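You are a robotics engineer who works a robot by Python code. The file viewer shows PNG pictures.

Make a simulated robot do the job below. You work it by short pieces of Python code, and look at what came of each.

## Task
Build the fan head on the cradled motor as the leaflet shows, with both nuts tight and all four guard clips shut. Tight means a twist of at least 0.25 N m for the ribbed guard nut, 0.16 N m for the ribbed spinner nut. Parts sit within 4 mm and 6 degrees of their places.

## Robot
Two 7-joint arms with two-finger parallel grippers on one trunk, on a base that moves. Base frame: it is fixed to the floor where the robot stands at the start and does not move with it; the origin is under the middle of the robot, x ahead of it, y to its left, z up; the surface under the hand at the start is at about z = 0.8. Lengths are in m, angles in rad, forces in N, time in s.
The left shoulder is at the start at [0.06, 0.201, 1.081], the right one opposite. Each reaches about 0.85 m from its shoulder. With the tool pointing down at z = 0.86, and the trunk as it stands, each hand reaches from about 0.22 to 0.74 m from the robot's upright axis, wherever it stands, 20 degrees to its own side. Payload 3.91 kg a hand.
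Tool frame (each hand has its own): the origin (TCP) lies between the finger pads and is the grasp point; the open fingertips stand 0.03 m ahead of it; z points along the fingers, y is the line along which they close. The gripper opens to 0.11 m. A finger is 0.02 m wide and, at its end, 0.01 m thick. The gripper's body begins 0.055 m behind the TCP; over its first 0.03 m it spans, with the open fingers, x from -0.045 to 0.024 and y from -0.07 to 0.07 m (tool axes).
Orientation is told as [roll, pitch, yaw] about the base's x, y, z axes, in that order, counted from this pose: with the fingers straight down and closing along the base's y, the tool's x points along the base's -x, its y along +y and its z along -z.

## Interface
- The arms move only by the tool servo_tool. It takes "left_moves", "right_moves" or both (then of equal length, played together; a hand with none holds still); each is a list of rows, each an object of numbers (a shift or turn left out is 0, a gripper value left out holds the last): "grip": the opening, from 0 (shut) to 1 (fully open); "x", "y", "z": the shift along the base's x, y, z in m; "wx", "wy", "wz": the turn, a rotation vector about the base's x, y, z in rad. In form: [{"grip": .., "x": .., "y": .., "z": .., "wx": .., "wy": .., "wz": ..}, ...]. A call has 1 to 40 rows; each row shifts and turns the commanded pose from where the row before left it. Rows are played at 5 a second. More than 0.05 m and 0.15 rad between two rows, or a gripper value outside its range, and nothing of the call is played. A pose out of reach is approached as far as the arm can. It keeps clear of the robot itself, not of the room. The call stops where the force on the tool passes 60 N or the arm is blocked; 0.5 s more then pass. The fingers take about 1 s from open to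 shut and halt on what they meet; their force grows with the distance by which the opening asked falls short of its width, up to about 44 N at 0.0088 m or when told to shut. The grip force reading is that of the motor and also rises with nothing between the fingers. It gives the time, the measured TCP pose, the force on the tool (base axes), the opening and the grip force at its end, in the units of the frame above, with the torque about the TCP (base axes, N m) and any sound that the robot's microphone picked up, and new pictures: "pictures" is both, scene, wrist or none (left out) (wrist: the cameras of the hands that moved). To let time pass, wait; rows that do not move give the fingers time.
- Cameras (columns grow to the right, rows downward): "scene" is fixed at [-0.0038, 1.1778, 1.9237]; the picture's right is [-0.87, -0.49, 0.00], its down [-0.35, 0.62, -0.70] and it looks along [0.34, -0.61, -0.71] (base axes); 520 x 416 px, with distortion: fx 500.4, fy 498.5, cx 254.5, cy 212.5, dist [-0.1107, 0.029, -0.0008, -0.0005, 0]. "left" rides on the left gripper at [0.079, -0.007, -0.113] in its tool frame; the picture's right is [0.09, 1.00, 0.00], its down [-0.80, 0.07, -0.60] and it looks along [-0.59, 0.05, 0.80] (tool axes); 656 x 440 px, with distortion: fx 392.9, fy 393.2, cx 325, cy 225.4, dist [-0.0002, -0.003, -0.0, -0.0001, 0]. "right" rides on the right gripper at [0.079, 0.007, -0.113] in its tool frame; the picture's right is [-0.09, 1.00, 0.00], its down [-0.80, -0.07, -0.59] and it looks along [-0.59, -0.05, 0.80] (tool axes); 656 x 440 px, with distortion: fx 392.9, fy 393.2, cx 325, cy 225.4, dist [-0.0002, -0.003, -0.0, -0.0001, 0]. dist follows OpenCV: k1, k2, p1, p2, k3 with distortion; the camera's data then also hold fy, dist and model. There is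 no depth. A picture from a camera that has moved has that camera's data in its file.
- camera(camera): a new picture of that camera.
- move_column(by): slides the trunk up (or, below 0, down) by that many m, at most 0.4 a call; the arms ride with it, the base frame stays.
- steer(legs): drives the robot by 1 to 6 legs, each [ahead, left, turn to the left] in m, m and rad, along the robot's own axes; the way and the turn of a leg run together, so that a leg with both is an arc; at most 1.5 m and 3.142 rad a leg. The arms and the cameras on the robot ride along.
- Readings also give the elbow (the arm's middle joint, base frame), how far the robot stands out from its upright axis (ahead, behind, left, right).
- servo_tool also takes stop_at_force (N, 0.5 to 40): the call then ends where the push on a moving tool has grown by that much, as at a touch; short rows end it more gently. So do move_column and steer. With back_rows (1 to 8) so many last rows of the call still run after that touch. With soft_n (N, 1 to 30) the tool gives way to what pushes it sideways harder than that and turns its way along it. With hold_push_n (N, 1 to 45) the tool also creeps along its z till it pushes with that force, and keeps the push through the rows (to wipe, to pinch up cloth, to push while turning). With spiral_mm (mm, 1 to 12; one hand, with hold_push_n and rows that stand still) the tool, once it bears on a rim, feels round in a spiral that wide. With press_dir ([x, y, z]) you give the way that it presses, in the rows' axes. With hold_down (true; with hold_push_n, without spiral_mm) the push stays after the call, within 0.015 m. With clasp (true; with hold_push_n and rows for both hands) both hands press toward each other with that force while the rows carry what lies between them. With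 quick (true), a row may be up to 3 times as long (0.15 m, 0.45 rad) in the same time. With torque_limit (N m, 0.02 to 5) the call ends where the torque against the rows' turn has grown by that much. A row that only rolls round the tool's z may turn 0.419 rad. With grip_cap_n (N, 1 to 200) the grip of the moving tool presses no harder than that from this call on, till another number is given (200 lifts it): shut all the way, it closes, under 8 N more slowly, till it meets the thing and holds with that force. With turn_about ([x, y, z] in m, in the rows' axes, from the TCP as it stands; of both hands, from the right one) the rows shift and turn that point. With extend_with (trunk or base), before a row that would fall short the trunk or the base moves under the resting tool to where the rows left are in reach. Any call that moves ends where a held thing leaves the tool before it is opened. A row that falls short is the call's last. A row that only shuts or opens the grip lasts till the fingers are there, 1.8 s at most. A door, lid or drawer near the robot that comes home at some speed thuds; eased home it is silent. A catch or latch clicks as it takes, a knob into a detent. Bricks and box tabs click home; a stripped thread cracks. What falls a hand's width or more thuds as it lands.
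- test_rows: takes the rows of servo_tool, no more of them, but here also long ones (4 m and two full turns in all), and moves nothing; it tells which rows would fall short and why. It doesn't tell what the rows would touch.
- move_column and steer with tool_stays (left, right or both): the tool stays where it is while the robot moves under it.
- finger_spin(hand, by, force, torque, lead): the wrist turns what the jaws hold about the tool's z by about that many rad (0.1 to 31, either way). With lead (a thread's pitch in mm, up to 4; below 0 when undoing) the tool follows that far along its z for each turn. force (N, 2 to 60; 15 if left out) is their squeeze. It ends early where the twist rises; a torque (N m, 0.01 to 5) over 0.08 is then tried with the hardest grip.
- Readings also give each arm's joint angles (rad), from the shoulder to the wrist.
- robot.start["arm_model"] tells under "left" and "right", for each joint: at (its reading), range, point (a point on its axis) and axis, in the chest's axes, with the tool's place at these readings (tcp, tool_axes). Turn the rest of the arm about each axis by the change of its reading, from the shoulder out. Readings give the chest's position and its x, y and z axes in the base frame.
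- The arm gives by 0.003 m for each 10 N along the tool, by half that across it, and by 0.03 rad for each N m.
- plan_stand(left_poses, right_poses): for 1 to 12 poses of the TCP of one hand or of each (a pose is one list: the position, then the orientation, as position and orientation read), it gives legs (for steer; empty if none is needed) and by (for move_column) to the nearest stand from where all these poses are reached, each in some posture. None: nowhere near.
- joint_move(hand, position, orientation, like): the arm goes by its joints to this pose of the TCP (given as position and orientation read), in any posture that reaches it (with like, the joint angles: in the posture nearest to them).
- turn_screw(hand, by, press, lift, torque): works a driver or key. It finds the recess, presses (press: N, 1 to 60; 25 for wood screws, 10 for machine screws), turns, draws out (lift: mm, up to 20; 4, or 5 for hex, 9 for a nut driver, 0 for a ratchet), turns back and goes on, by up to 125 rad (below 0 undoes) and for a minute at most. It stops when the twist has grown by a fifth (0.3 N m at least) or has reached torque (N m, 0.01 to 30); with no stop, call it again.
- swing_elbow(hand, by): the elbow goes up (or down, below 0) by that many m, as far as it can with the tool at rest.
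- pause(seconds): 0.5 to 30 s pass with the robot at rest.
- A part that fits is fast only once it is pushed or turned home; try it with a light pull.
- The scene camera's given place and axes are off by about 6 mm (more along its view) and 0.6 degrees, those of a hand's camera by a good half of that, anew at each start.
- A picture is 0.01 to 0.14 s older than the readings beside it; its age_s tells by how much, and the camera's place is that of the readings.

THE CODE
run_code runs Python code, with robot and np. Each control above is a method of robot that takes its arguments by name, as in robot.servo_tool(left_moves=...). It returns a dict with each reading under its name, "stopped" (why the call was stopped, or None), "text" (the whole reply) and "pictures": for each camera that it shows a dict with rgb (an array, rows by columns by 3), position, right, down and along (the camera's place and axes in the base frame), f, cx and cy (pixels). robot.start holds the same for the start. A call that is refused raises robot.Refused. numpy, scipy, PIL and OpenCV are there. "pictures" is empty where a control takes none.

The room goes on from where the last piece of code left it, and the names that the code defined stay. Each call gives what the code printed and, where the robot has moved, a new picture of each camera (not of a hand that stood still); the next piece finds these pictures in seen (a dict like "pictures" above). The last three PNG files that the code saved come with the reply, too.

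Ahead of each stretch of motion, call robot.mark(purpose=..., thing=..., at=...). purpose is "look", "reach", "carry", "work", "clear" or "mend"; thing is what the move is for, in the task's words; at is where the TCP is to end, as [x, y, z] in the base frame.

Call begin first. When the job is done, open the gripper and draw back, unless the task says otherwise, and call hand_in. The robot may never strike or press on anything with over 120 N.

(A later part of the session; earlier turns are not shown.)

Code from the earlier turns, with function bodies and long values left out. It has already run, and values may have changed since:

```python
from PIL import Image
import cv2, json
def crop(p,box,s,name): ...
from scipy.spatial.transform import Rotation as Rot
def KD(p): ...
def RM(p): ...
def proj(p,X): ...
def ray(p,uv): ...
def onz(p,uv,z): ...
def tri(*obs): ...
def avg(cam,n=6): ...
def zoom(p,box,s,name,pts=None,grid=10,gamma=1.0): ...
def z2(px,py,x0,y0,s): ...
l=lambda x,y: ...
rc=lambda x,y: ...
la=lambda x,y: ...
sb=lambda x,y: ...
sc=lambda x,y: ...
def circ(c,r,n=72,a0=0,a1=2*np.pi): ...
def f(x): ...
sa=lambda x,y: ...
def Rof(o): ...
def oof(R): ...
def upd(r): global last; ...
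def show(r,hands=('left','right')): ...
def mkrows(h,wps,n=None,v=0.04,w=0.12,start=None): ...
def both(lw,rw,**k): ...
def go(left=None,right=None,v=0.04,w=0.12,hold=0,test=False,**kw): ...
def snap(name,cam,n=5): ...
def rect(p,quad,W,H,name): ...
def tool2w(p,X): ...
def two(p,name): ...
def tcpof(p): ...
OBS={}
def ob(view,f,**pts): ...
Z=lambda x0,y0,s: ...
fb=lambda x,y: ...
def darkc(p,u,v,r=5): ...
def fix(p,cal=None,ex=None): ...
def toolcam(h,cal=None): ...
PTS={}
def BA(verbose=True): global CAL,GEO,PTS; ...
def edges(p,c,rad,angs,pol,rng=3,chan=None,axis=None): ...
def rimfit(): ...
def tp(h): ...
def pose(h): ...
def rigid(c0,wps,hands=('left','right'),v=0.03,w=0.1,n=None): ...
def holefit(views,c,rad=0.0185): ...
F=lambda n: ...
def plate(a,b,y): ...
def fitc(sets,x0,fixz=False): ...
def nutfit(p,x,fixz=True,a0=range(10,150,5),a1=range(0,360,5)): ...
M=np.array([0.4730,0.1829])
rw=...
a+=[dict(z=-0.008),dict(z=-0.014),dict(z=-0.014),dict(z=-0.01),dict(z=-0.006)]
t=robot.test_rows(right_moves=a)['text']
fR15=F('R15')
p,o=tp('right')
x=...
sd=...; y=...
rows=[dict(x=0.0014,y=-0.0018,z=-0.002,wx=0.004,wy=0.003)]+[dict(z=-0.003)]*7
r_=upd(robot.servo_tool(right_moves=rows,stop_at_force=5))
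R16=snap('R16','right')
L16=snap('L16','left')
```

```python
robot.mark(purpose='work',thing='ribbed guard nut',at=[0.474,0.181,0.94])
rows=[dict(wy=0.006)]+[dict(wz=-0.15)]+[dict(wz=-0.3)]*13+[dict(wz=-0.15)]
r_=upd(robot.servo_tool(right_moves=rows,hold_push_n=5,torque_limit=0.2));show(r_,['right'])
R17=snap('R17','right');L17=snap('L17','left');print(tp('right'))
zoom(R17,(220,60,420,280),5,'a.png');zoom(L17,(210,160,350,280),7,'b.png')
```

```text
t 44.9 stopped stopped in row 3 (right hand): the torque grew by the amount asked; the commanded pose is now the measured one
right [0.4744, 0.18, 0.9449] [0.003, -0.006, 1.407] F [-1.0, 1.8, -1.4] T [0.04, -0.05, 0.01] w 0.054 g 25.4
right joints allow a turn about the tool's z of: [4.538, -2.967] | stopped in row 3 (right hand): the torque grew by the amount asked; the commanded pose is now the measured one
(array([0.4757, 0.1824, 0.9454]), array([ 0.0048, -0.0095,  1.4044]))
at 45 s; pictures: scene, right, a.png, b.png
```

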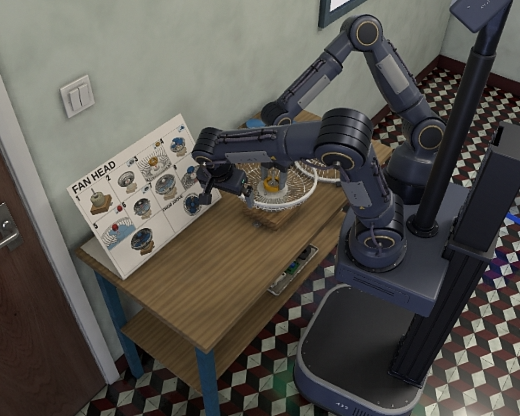

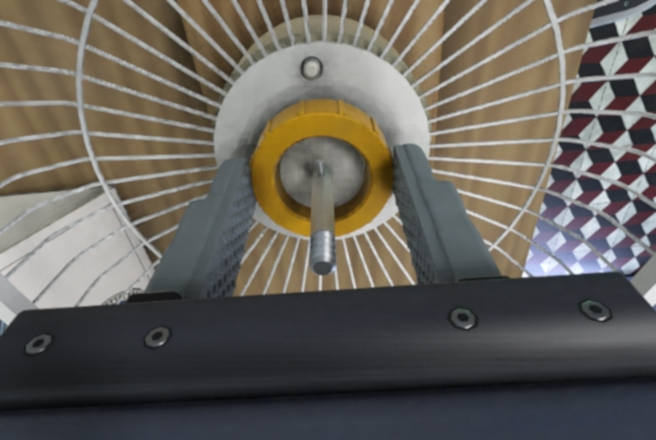

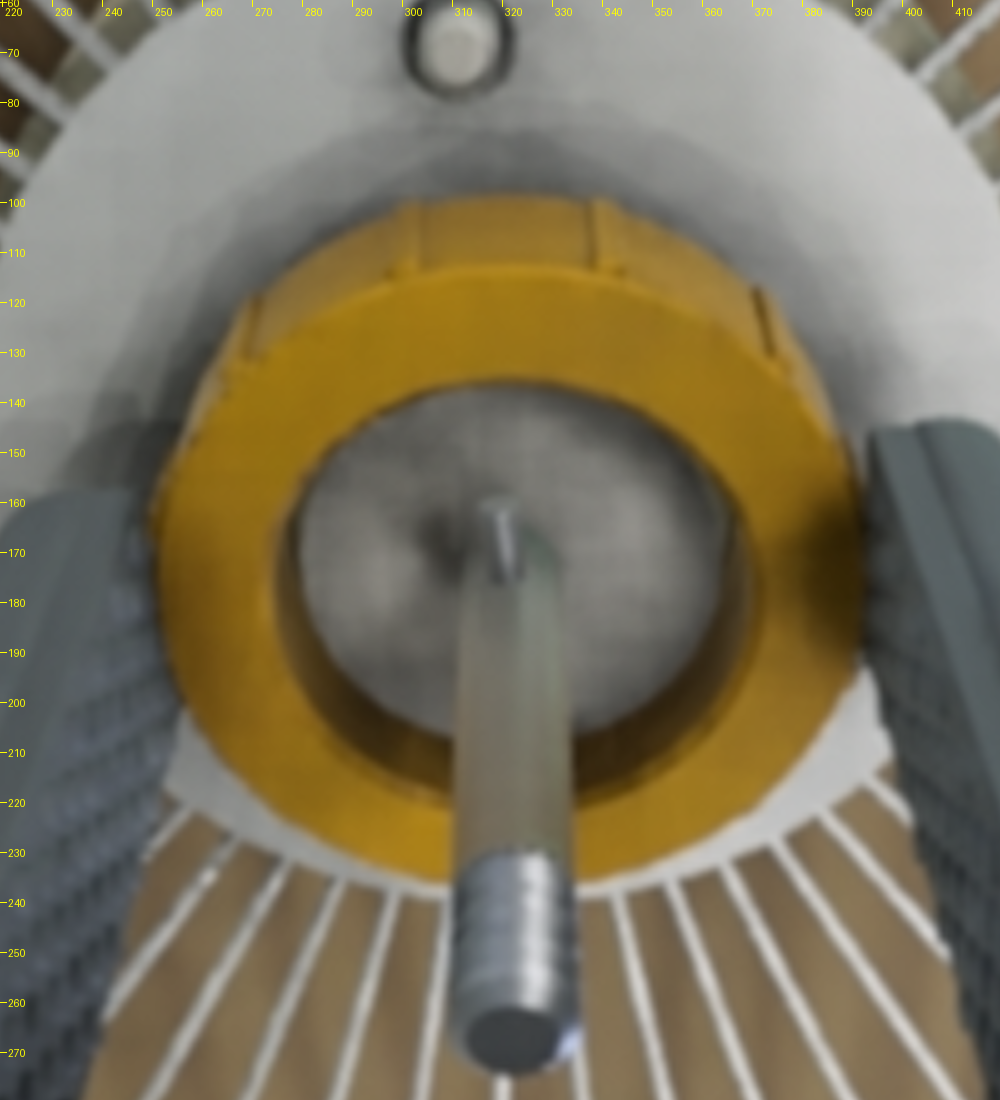

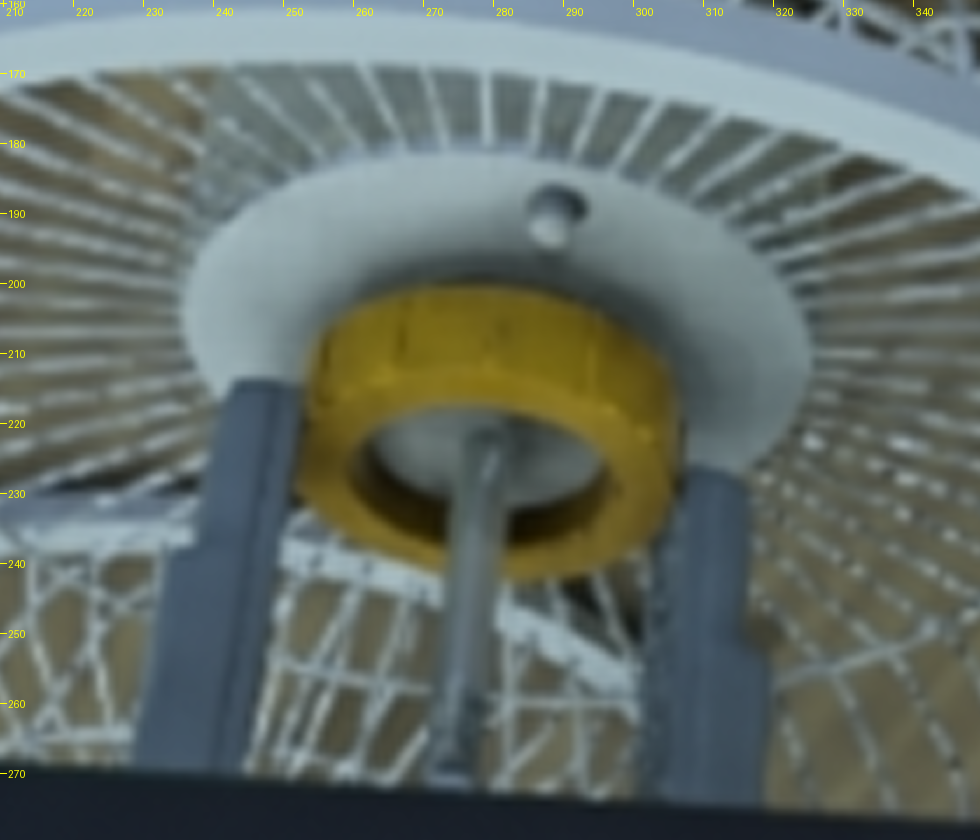

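```python
rows=[dict(wz=-0.03,z=-0.0005)]+[dict(wz=-0.07,z=-0.00005)]*10
r_=upd(robot.servo_tool(right_moves=rows,torque_limit=0.2));show(r_,['right']);print(tp('right'))
R18=snap('R18','right');L18=snap('L18','left')
zoom(R18,(220,60,420,280),5,'a.png');zoom(L18,(210,160,350,280),7,'b.png')
```

```text
t 47.5 stopped None
right [0.4728, 0.1817, 0.944] [0.004, -0.004, 0.675] F [-2.5, 1.2, 4.5] T [-0.02, -0.02, 0.04] w 0.054 g 26.2
right joints allow a turn about the tool's z of: [3.84, -3.665]
(array([0.4743, 0.1816, 0.9457]), array([ 0.0024, -0.0095,  0.6768]))
at 47 s; pictures: scene, right, a.png, b.png
```

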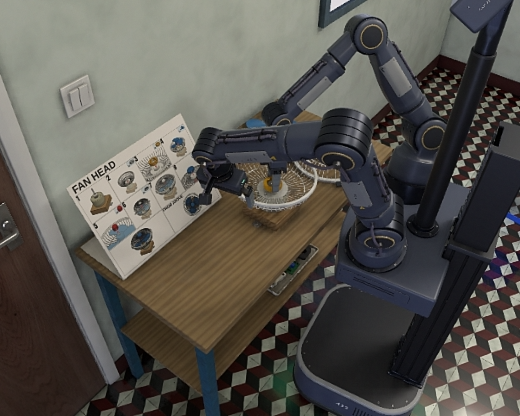

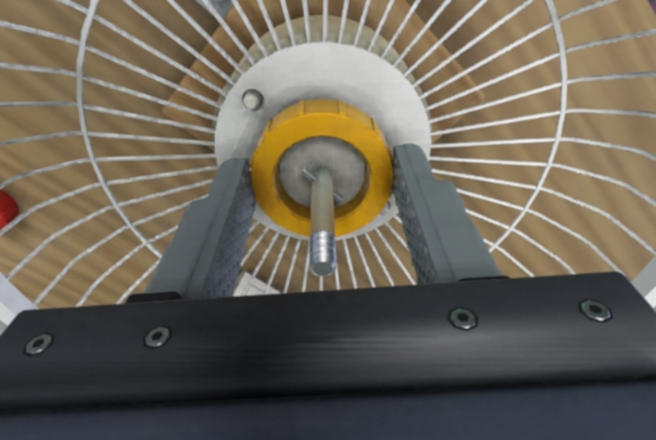

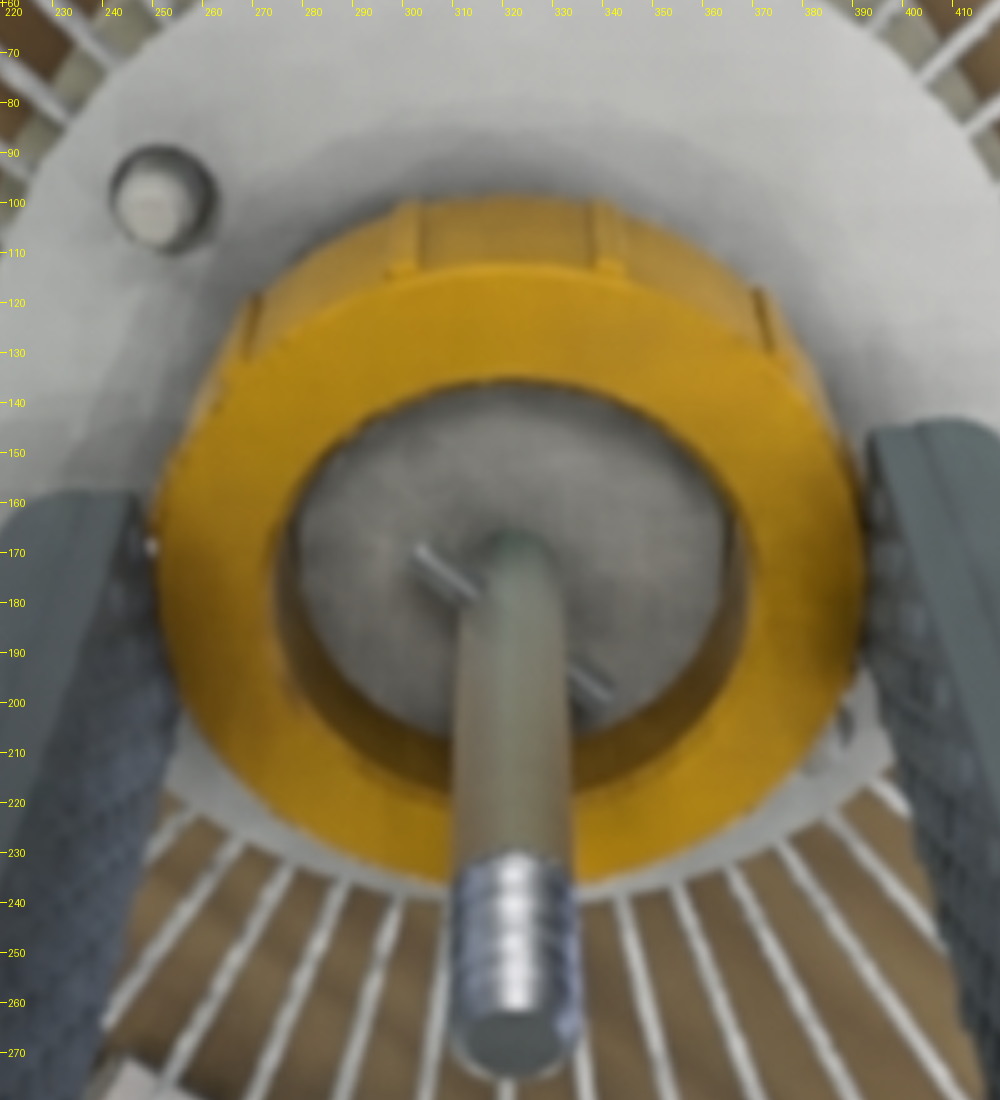

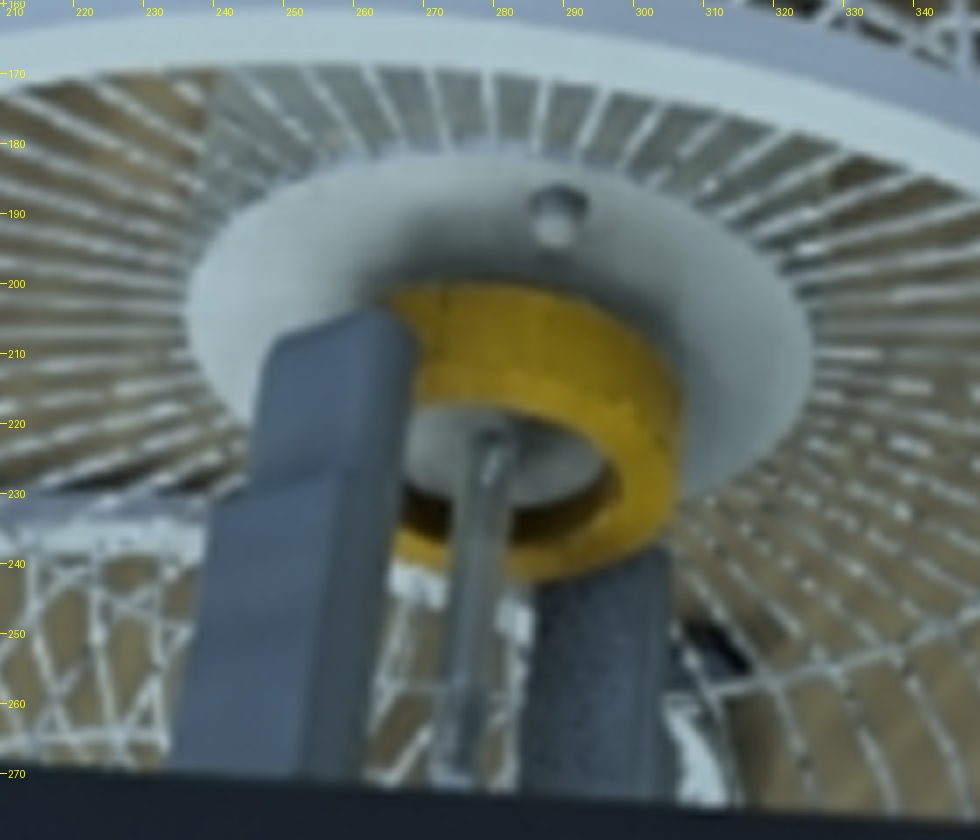

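```python
def turnrows(tot,lead=0.0025,top=0.2,ramp=0.04):
    s=np.sign(tot);tot=abs(tot);st=[];v=0
    up=list(np.arange(ramp,top,ramp))
    while 2*sum(up)>tot: up=up[:-1]
    mid=tot-2*sum(up);n=int(np.ceil(mid/top))
    st=up+([mid/n]*n if n else [])+up[::-1]
    return [dict(wz=float(s*a),z=float(-a/(2*np.pi)*lead)) for a in st]
rows=turnrows(-3.5);print(len(rows))
r_=upd(robot.servo_tool(right_moves=rows,torque_limit=0.25));show(r_,['right']);print(tp('right'))
R19=snap('R19','right');L19=snap('L19','left')
zoom(R19,(220,60,420,290),5,'a.png');zoom(L19,(210,160,350,280),7,'b.png')
```

```text
22
t 52.1 stopped None
right [0.4743, 0.1838, 0.9417] [-0.002, -0.003, -2.823] F [3.2, 5.2, 1.4] T [0.17, -0.11, 0.03] w 0.054 g 25.5
right joints allow a turn about the tool's z of: [0.349, -6.283]
(array([0.4752, 0.1828, 0.9421]), array([-0.0021, -0.006 , -2.8244]))
at 52 s; pictures: scene, right, a.png, b.png
```

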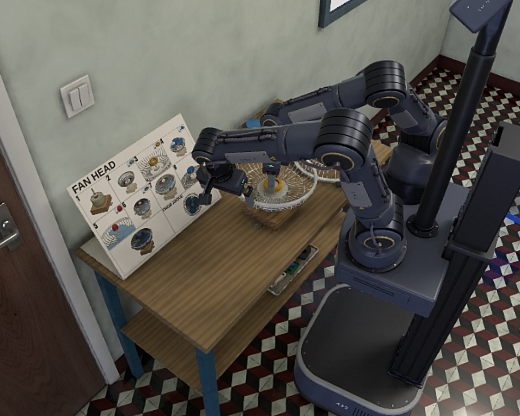

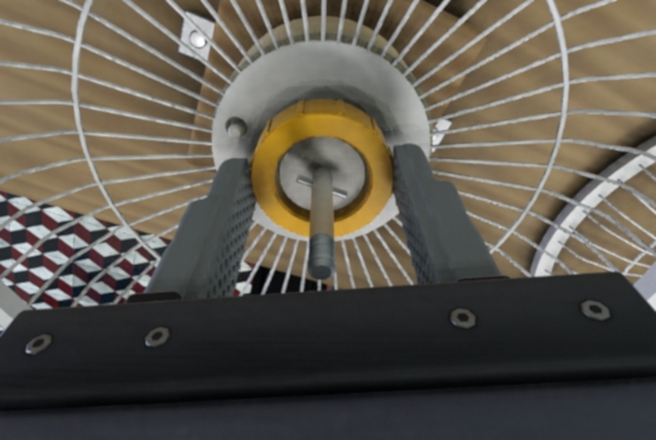

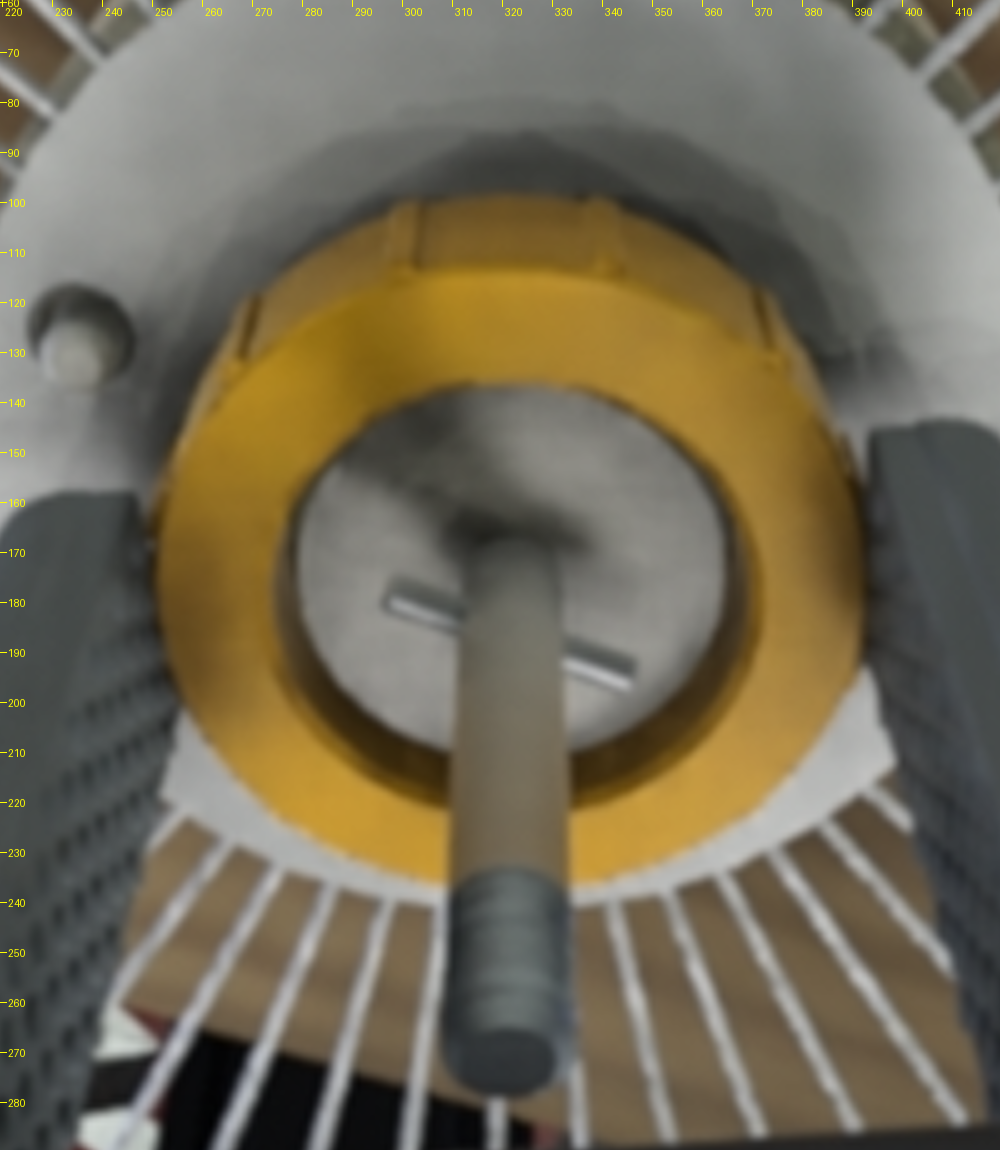

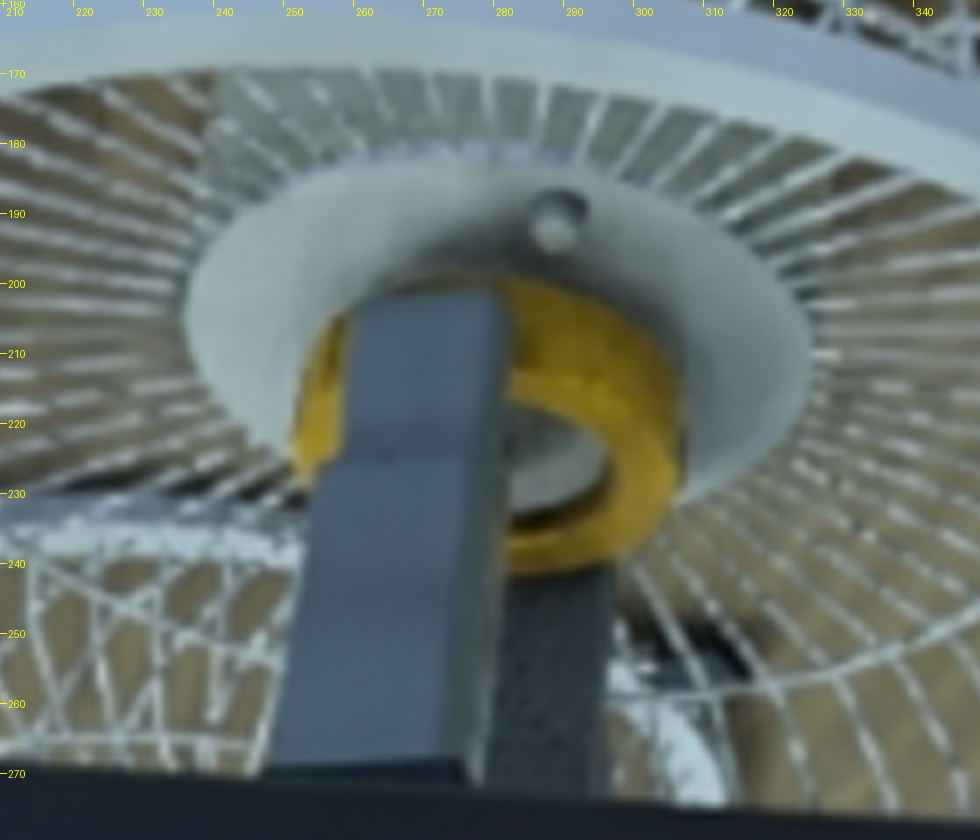

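```python
r_=upd(robot.servo_tool(right_moves=[dict(x=0.0005,y=0.0008,wy=0.003)],grip_cap_n=200));show(r_,['right'])
r_=upd(robot.finger_spin(hand='right',by=14,force=20,torque=0.38,lead=2.5));print(r_['text'])
R20=snap('R20','right');L20=snap('L20','left');print(tp('right'))
zoom(R20,(220,60,420,290),5,'a.png');zoom(L20,(210,160,350,280),7,'b.png')
```

```text
t 52.8 stopped None
right [0.4744, 0.1838, 0.9417] [-0.002, -0.005, -2.825] F [1.6, 3.8, 3.0] T [0.09, -0.1, -0.01] w 0.0537 g 42.9
right joints allow a turn about the tool's z of: [0.349, -6.283]
t: 108.7
left_position: [0.4893, 0.4094, 1.0583]
left_orientation: [0.0, -0.346, -1.496]
left_contact_force: [-0.1, 0.9, 0.0]
left_mean force: [-0.19, -0.35, -0.01]
left_ft_torque: [0.01, 0.0, 0.0]
left_gripper_width: 0.1101
left_grasp_force: 0.1
left_joint angles: [0.372, 0.248, 0.195, 1.717, -0.052, 1.152, -1.663]
left_elbow: [0.1967, 0.4746, 1.38]
right_position: [0.4736, 0.1826, 0.9388]
right_orientation: [-0.018, -0.005, -1.081]
right_contact_force: [0.0, 0.1, -0.2]
right_mean force: [-0.32, -0.33, -0.07]
right_ft_torque: [-0.01, -0.02, -0.04]
right_gripper_width: 0.0692
right_grasp_force: 0.1
right_joint angles: [-1.004, 0.934, -0.541, 1.655, 0.183, 0.866, 1.559]
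right_elbow: [0.2659, 0.0789, 1.351]
trunk travel left (down, up): [-0.526, 0.064]
robot x, y, heading: [0.0602, 0.1352, 0.002]
stands out: [0.5, 0.287, 0.417, 0.296]
chest position: [0.0615, 0.1328, 1.0831]
chest axes: [[1.0, 0.0001, -0.0017], [-0.0001, 1.0, -0.0012], [0.0017, 0.0012, 1.0]]
fingers rolled: 11.345
strokes: 6
stopped: the twist at the wrist rose to the torque asked for
(array([0.4748, 0.1824, 0.9373]), array([-0.0174, -0.0085, -1.0796]))
at 109 s; pictures: scene, right, a.png, b.png
```

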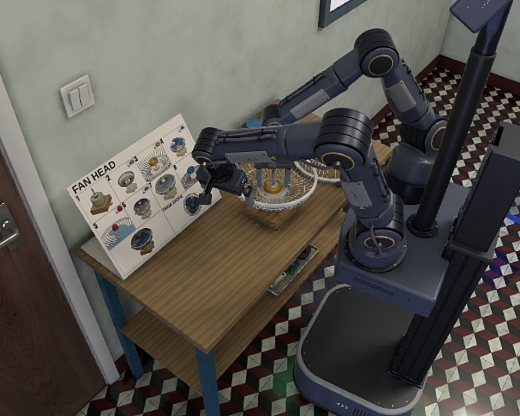

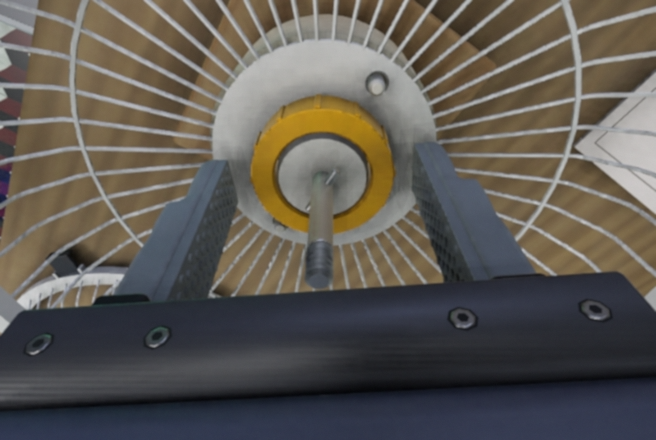

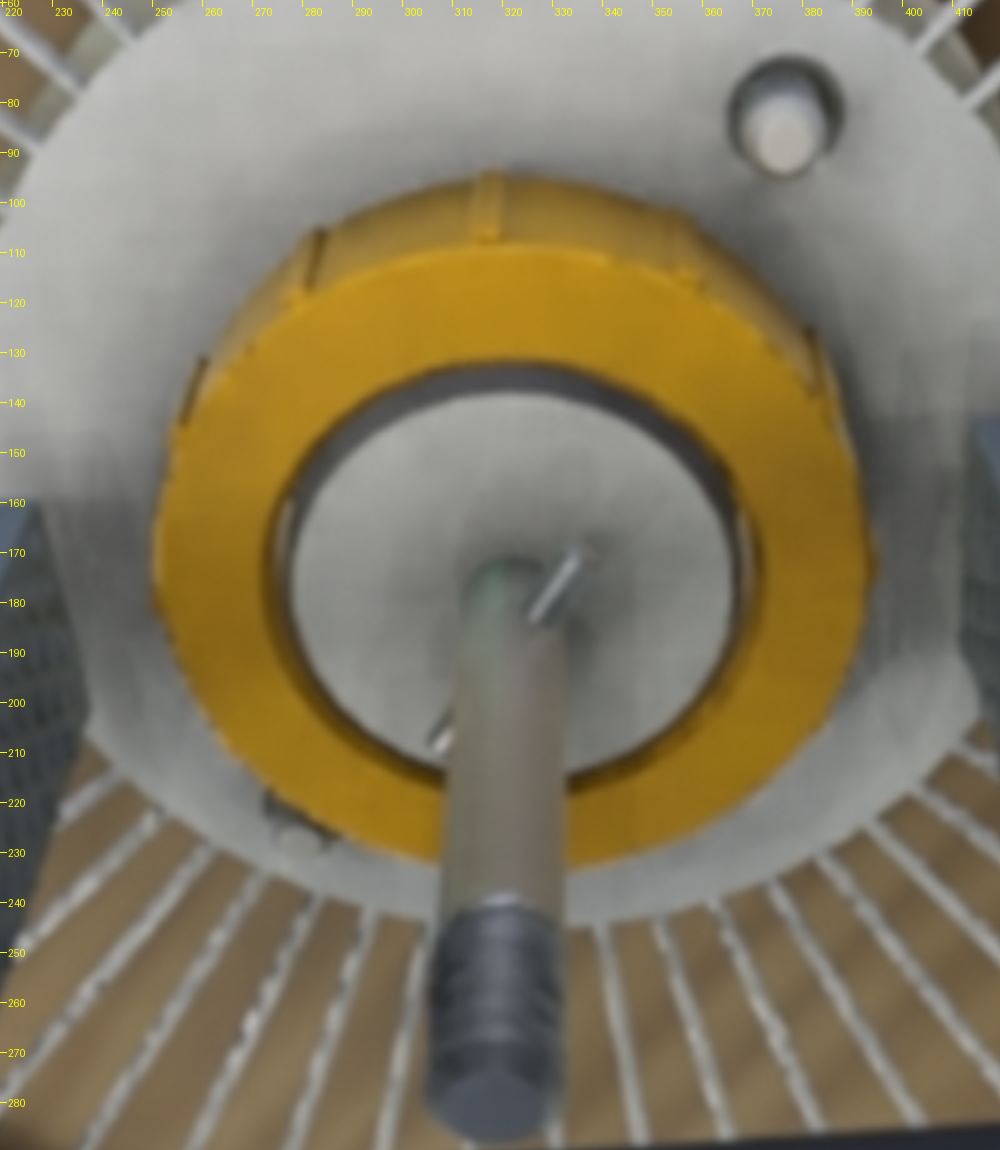

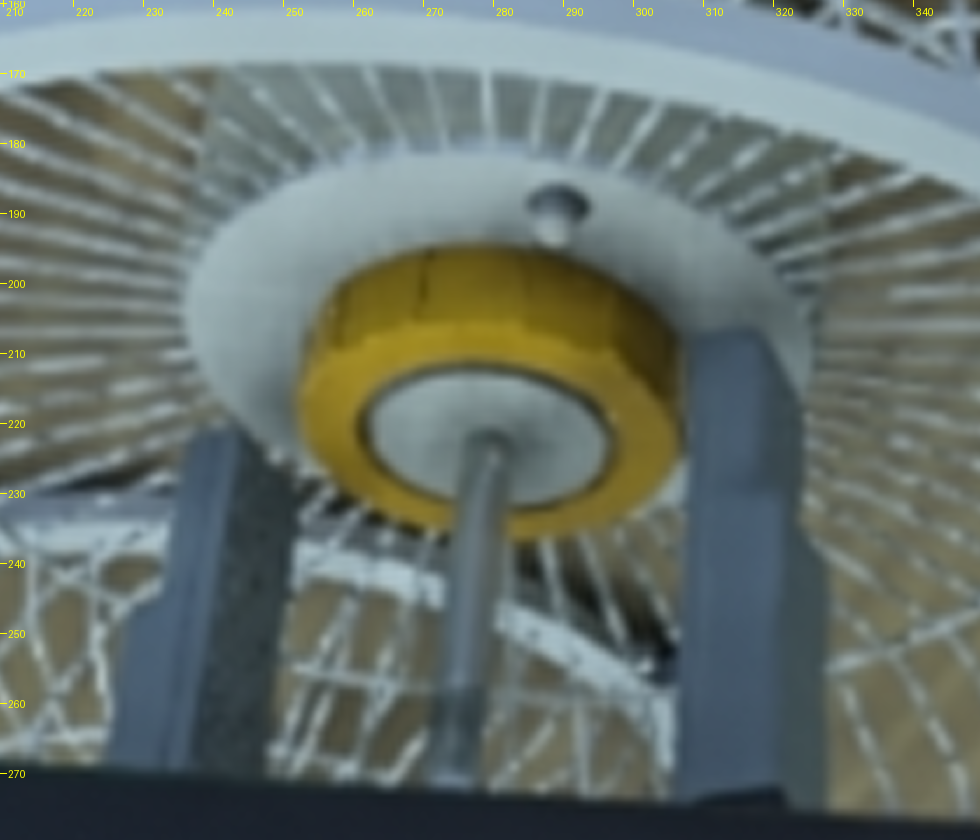

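```python
r_=upd(robot.servo_tool(right_moves=[dict(wx=0.016,wy=0.006,z=0.0005),dict(grip=0.3),dict(x=0.0),dict(x=0.0)]));show(r_,['right'])
T0=r_['right_ft_torque'][2];y0=r_['right_orientation'][2]
for i in range(8):
    r_=upd(robot.servo_tool(right_moves=[dict(wz=-0.005),dict(wz=-0.005),dict(x=0.0),dict(x=0.0)]))
    print(i,r_['right_orientation'][2]-y0,r_['right_ft_torque'],r_['right_contact_force'],[l_ for l_ in r_['text'].split('\n') if 'sound' in l_ or 'heard' in l_])
    if r_['right_ft_torque'][2]>0.33: break
```

```text
t 110.2 stopped None
right [0.4738, 0.1823, 0.9392] [-0.011, 0.01, -1.081] F [-1.9, -2.3, 0.1] T [0.13, -0.32, -0.04] w 0.0536 g 44.0
right joints allow a turn about the tool's z of: [2.094, -5.411]
0 0.0 [-0.02, 0.0, 0.27] [-0.7, -3.2, -0.1] []
1 -0.0030000000000001137 [0.28, -0.52, 0.4] [-0.9, -3.0, 0.0] []
at 112 s; pictures: scene, right
```

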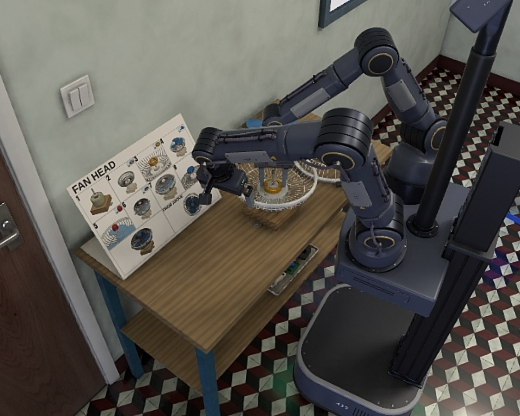

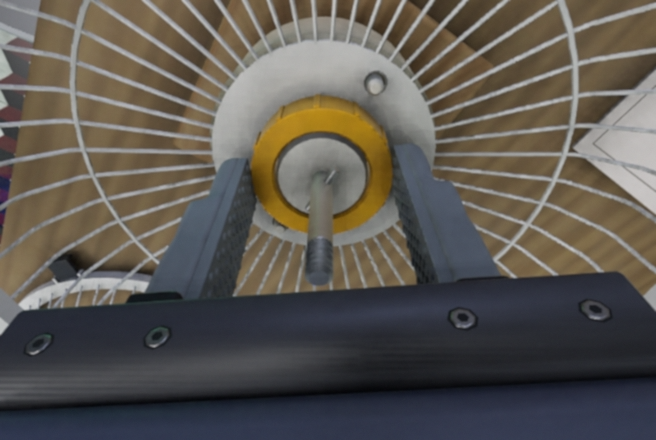

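```python
def topview(p,c,z,half,res=0.0004,name=None,rot=0.0):
    n=int(2*half/res);a=(np.arange(n)-n/2+0.5)*res
    U,V=np.meshgrid(a,a);dx,dy=-V,-U
    X=np.c_[(c[0]+dx*np.cos(rot)-dy*np.sin(rot)).ravel(),(c[1]+dx*np.sin(rot)+dy*np.cos(rot)).ravel(),np.full(n*n,z)]
    uv=proj(p,X).astype(np.float32).reshape(n,n,2)
    im=cv2.remap(p['rgb'],uv[...,0],uv[...,1],cv2.INTER_CUBIC)
    if name: Image.fromarray(im).save(name)
    return im
fR0=F('R0')
topview(fR0,PTS['bh'],0.825,0.14,name='a.png',rot=np.radians(-8.7))
d=onz(fR0,[rc(326,851),rc(395,838),rc(361,843)],0.8387);print(d,np.degrees(np.arctan2(*(d[1]-d[0])[[1,0]])))
zoom(F('R2'),(0,195,130,320),7,'b.png')
zoom(F('S1'),(235,90,320,150),12,'c.png')
```

```text
[[ 0.6704 -0.2307  0.8387]
 [ 0.6659 -0.1983  0.8387]
 [ 0.6673 -0.214   0.8387]] 97.90077153629021
at 112 s; pictures: a.png, b.png, c.png
```

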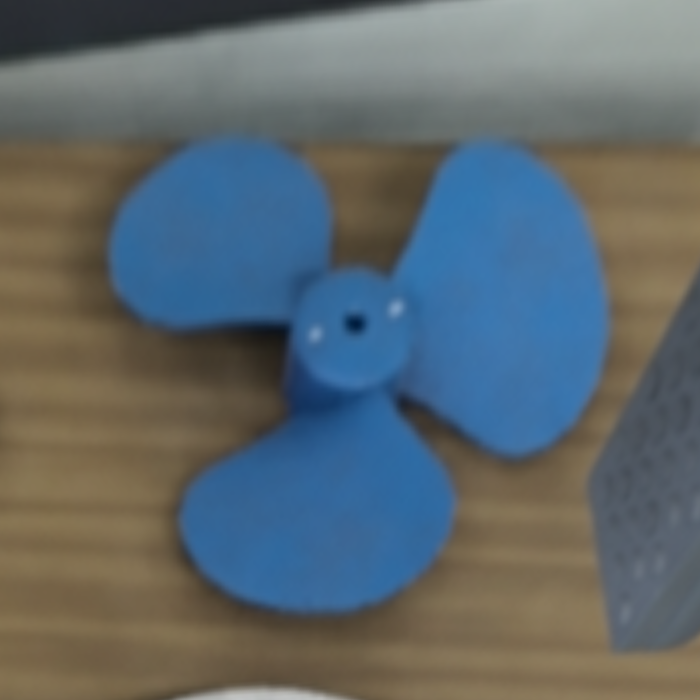

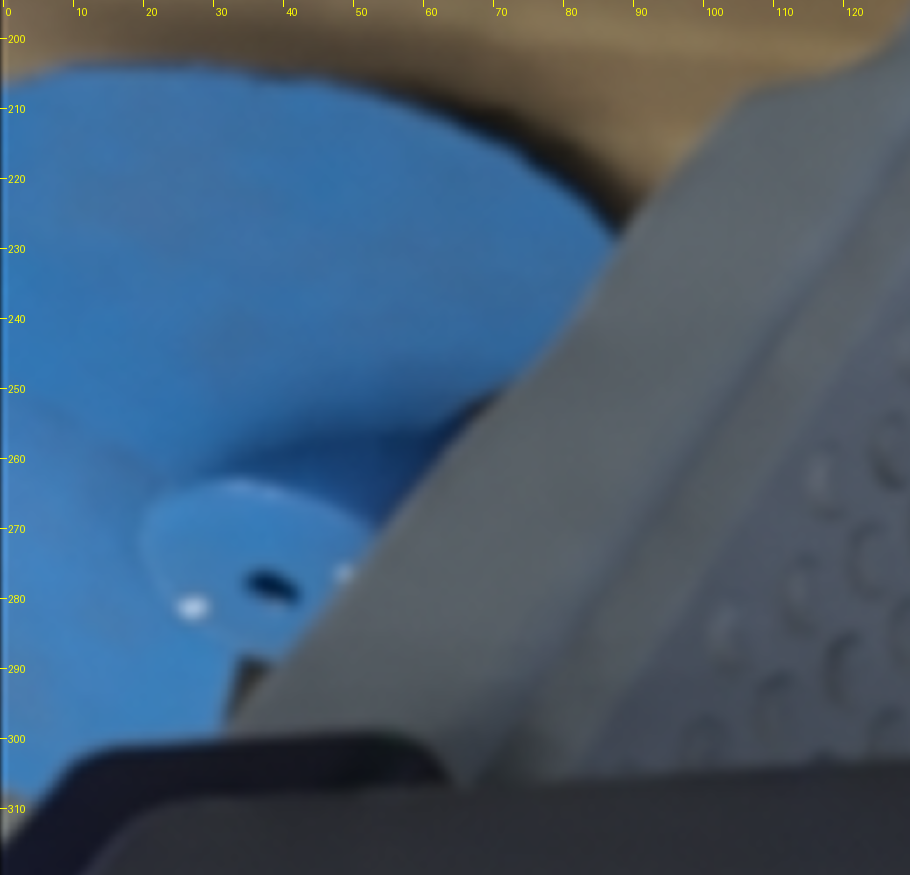

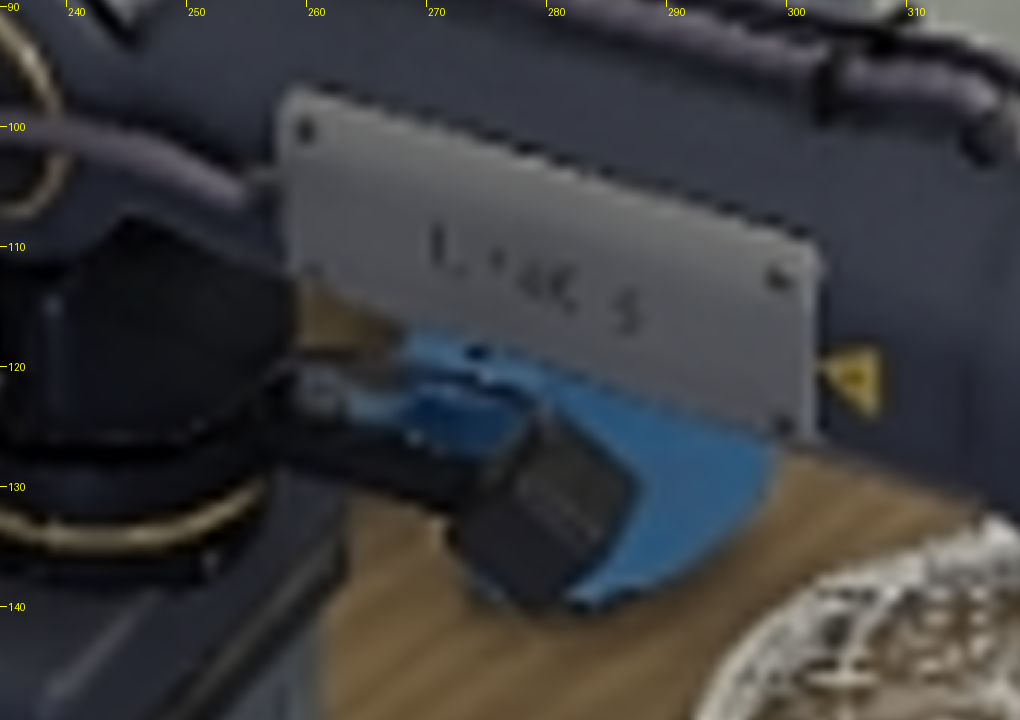

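```python
robot.mark(purpose='clear',thing='ribbed guard nut',at=[0.474,0.182,1.02])
r_=upd(robot.servo_tool(right_moves=[dict(grip=0.085/0.11)]));show(r_,['right'])
p,o=tp('right')
robot.mark(purpose='reach',thing='blade',at=[0.667,-0.214,0.86])
rw=[([p[0],p[1],0.985],[0,0,-1.08],None),([p[0]+0.003,p[1]-0.01,1.025],[0,0,-1.0],None),([0.54,0.03,1.035],[0,0,-0.5],None),([0.63,-0.17,0.98],[0,0,0.05],None),([0.655,-0.214,0.915],[0,0,0.14],None)]
t=go(right=rw,test=True)
if 'short' not in t and r_['right_gripper_width']>0.062:
    go(right=rw)
    R21=snap('R21','right');print(tp('right'))
    zoom(R21,(170,0,490,290),3.6,'a.png',grid=20)
```

```text
t 113.3 stopped None
right [0.4738, 0.1826, 0.9391] [-0.012, 0.011, -1.084] F [-0.7, 0.3, 0.0] T [0.0, -0.01, -0.02] w 0.0846 g 0.1
right joints allow a turn about the tool's z of: [2.094, -5.411]
16 every row is in reach
t 117.6 stopped None
right [0.6555, -0.2145, 0.915] [0.006, 0.007, 0.128] F [0.8, 0.1, -0.4] T [0.0, -0.02, -0.02] w 0.0846 g 0.2
right joints allow a turn about the tool's z of: [3.84, -2.967]
(array([ 0.657 , -0.2141,  0.9168]), array([0.005 , 0.0043, 0.1273]))
at 118 s; pictures: scene, right, a.png
```

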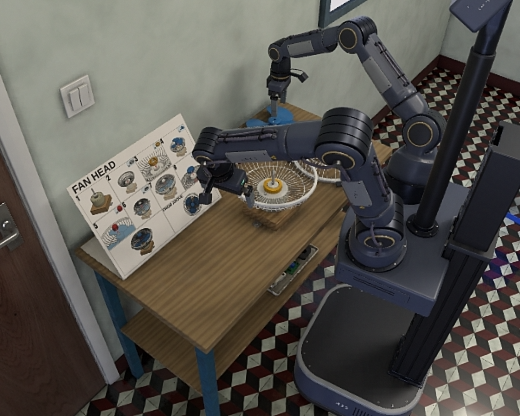

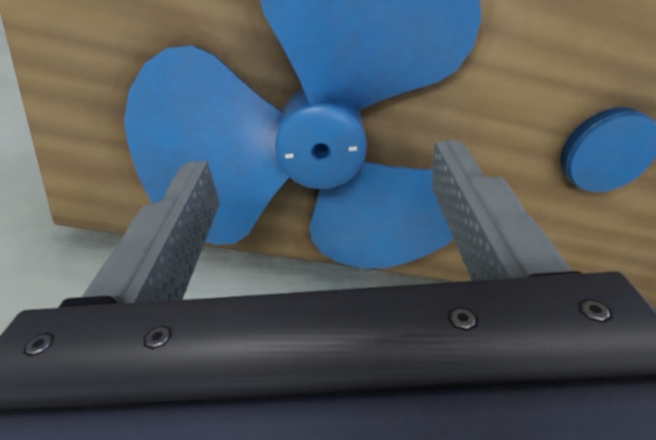

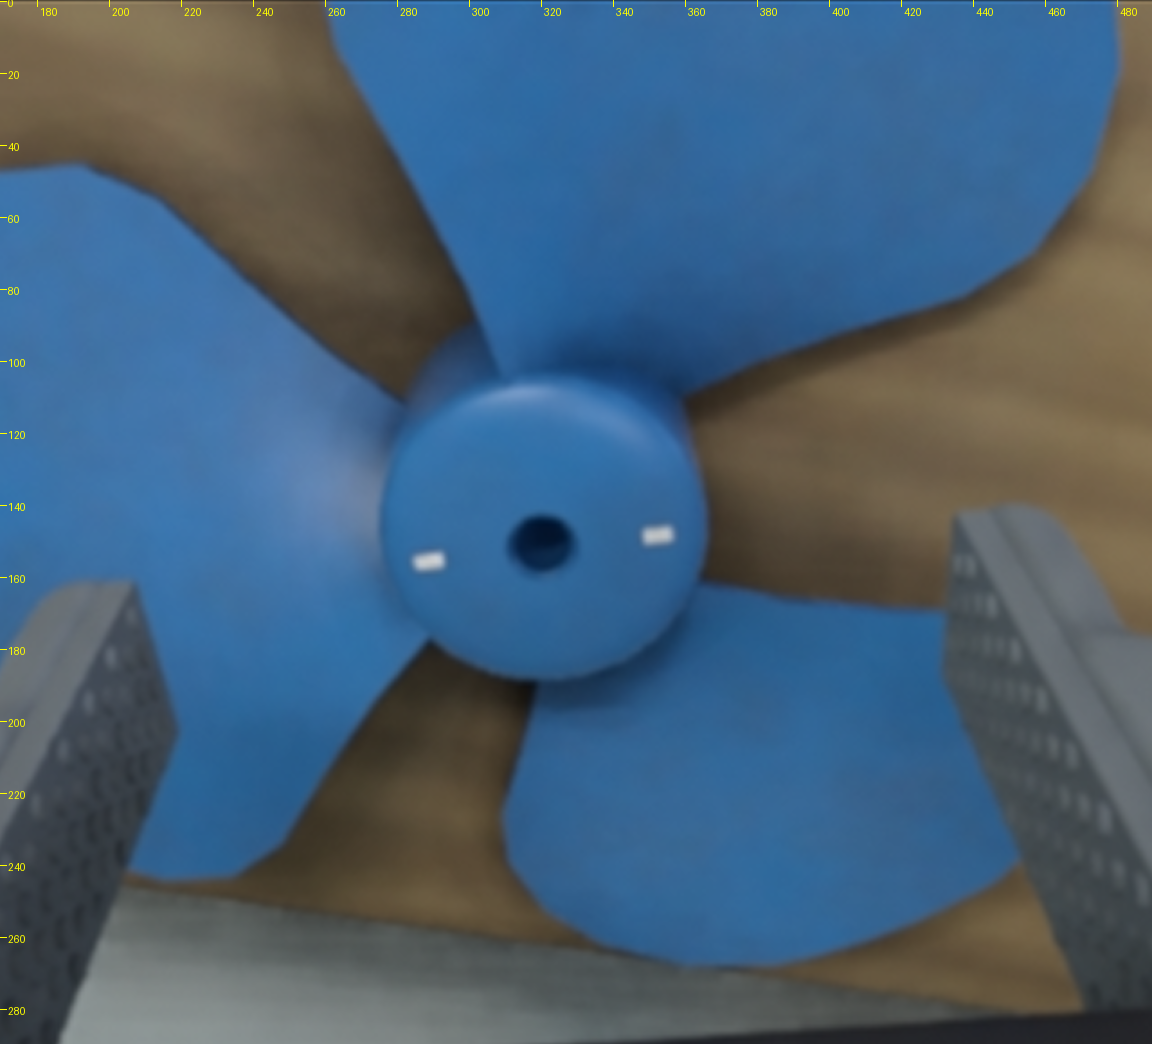

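```python
zb=Z(170,0,3.6);fR21=F('R21')
ob('R21',zb,bh=(542,544),bd1=(429,561),bd2=(658,535));ob('R0',rc,bd2=(395,838))
for n in('bh','bd1','bd2'):print(n,*tri(*[(F(v),uv) for (v,m),uv in OBS.items() if m==n]))
zt=0.8385
d=onz(fR21,[zb(429,561),zb(658,535),zb(542,544)],zt);print(d,d[:2].mean(0),np.linalg.norm(d[0]-d[1]),np.degrees(np.arctan2(*(d[1]-d[0])[[1,0]])))
hc=d[:2].mean(0)
e=onz(fR21,[zb(381,520),zb(708,525),zb(540,681),zb(440,648),zb(650,645)],zt-0.003);print('r',np.linalg.norm(e[:,:2]-hc[:2],axis=1))
e=onz(fR21,[zb(508,545),zb(577,545),zb(542,515),zb(542,574)],zt);print('bore',np.linalg.norm(e[:,:2]-hc[:2],axis=1))
def oncyl(p,uv,c,r):
    d=ray(p,uv)[0];o=p['position'][:2]-c[:2];a=d[:2]@d[:2];b=o@d[:2];disc=b*b-a*(o@o-r*r)
    X=p['position']+d*(-b-np.sqrt(max(disc,0)))/a;return X[2],np.degrees(np.arctan2(X[1]-c[1],X[0]-c[0]))
for q in[(505,378),(686,396),(403,404),(470,320),(430,355)]:print(q,oncyl(fR21,zb(*q),hc,0.0225))
for q in[(330,795),(422,782),(388,782)]:print(q,oncyl(fR0,rc(*q),PTS['bh'],0.0225))
print(onz(fR21,[(612,153)],0.813))
```

```text
bh [ 0.6679 -0.2145  0.8384] [array([0.6, 0.5]), array([-0.2,  0.2]), array([-0.2, -2.1])]
bd1 [ 0.6708 -0.2308  0.839 ] [array([0.5, 0.3]), array([-0.1,  0.3]), array([-0.5, -2.1])]
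bd2 [ 0.6667 -0.1981  0.8383] [array([-0.5, -0.8]), array([0.2, 0.2])]
[[ 0.6722 -0.2306  0.8385]
 [ 0.667  -0.1978  0.8385]
 [ 0.669  -0.2144  0.8385]] [ 0.6696 -0.2142  0.8385] 0.033182533867027256 98.95982562478565
r [0.0235 0.024  0.0239 0.024  0.0239]
bore [0.005  0.0049 0.0051 0.0041]
(505, 378) (np.float64(0.8303260984350215), np.float64(-164.6510557139698))
(686, 396) (np.float64(0.794598261455415), np.float64(107.73148318342272))
(403, 404) (np.float64(0.7982380270035282), np.float64(-104.1620502512528))
(470, 320) (np.float64(0.7948619992426413), np.float64(-146.65876602714988))
(430, 355) (np.float64(0.7915797386469345), np.float64(-121.83597605980086))
(330, 795) (np.float64(0.826869982480773), np.float64(-149.40083022133348))
(422, 782) (np.float64(0.7893674110073651), np.float64(80.54031845002409))
(388, 782) (np.float64(0.818157821281291), np.float64(143.0235509208649))
[[ 0.6765 -0.0409  0.813 ]]
at 118 s; pictures: none, as the robot has not moved
```

```python
def rotz(X,c,a):
    R=Rot.from_euler('z',a).as_matrix();return (np.atleast_2d(X)-[c[0],c[1],0])@R.T+[c[0],c[1],0]
def pdist(q,poly):
    best=1e9
    for a,b in zip(poly[:-1],poly[1:]):
        t=np.clip((q-a)@(b-a)/((b-a)@(b-a)),0,1);best=min(best,np.linalg.norm(a+t*(b-a)-q))
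    return best
E1=[zb(*q) for q in[(505,378),(487,335),(467,290),(410,175),(335,48)]]
E2=np.array([zb(*q) for q in[(470,595),(430,640),(372,712),(320,785),(283,842),(235,877)]]);E3=np.array([zb(*q) for q in[(660,574),(700,582),(790,598),(945,610),(1050,620)]])
for uv in E1:
    zs=np.arange(0.81,0.85,0.0003);Xs=[onz(fR21,[uv],z)[0] for z in zs]
    e=[pdist(proj(fR21,rotz(X,hc,2.0944))[0],E2)**2+pdist(proj(fR21,rotz(X,hc,-2.0944))[0],E3)**2 for X in Xs];i=int(np.argmin(e));X=Xs[i]
    print('z',round(zs[i],4),'r',round(np.linalg.norm(X[:2]-hc[:2]),4),'ang',round((np.degrees(np.arctan2(*(X-hc)[[1,0]]))-159)%360,1),'e',round(e[i]**.5,1))
```

```text
z 0.8349 r 0.024 ang 35.2 e 1.6
z 0.8352 r 0.0302 ang 37.0 e 1.7
z 0.8358 r 0.0367 ang 38.4 e 1.5
z 0.8361 r 0.052 ang 41.3 e 1.4
z 0.8382 r 0.0681 ang 43.7 e 0.1
at 118 s; pictures: none, as the robot has not moved
```

```python
robot.mark(purpose='reach',thing='blade',at=[0.6685,-0.2143,0.861])
go(right=[([0.668,-0.2142,0.89],[0,0,0.195],0.066),([0.6692,-0.2142,0.874],[0,0,0.2],0.066)],v=0.012)
def blobs(p,uvs,r=9):
    g=p['rgb'][...,0].astype(float);out=[]
    for u,v in uvs:
        for it in range(4):
            yy,xx=np.mgrid[int(v)-r:int(v)+r+1,int(u)-r:int(u)+r+1];val=g[yy,xx];w=np.clip(val-(val.max()+np.median(val))/2,0,None)
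            u,v=(w*xx).sum()/w.sum(),(w*yy).sum()/w.sum()
        out.append((u,v))
    return np.array(out)
def dots(p,c,ang,z):
    e=np.array([np.cos(ang),np.sin(ang),0])*0.0165;c=np.array([c[0],c[1],z])
    uv=blobs(p,proj(p,[c-e,c+e]),12);d=onz(p,uv,z)
    return d.mean(0),np.arctan2(*(d[1]-d[0])[[1,0]]),np.linalg.norm(d[1]-d[0]),uv
R22=snap('R22','right');p,o=tp('right');print(p,o)
c,an,ln,uv=dots(F('R22'),hc,np.radians(99),0.8385);print(c,np.degrees(an),ln,c-p)
print(dots(F('R21'),hc,np.radians(99),0.8385)[:3])
```

```text
t 119.0 stopped None
right [0.6679, -0.2139, 0.8723] [-0.007, 0.0, 0.199] F [0.7, -0.6, 0.0] T [-0.02, -0.02, 0.01] w 0.0659 g 0.1
right joints allow a turn about the tool's z of: [3.84, -2.967]
[ 0.6678 -0.2136  0.8728] [-0.004   0.0004  0.1998]
[ 0.6675 -0.2138  0.8385] 99.01815244564257 0.032720323165408904 [-0.0003 -0.0002 -0.0343]
(array([ 0.6696, -0.2142,  0.8385]), np.float64(1.7271413188117835), np.float64(0.03309889224754681))
at 119 s; pictures: scene, right
```

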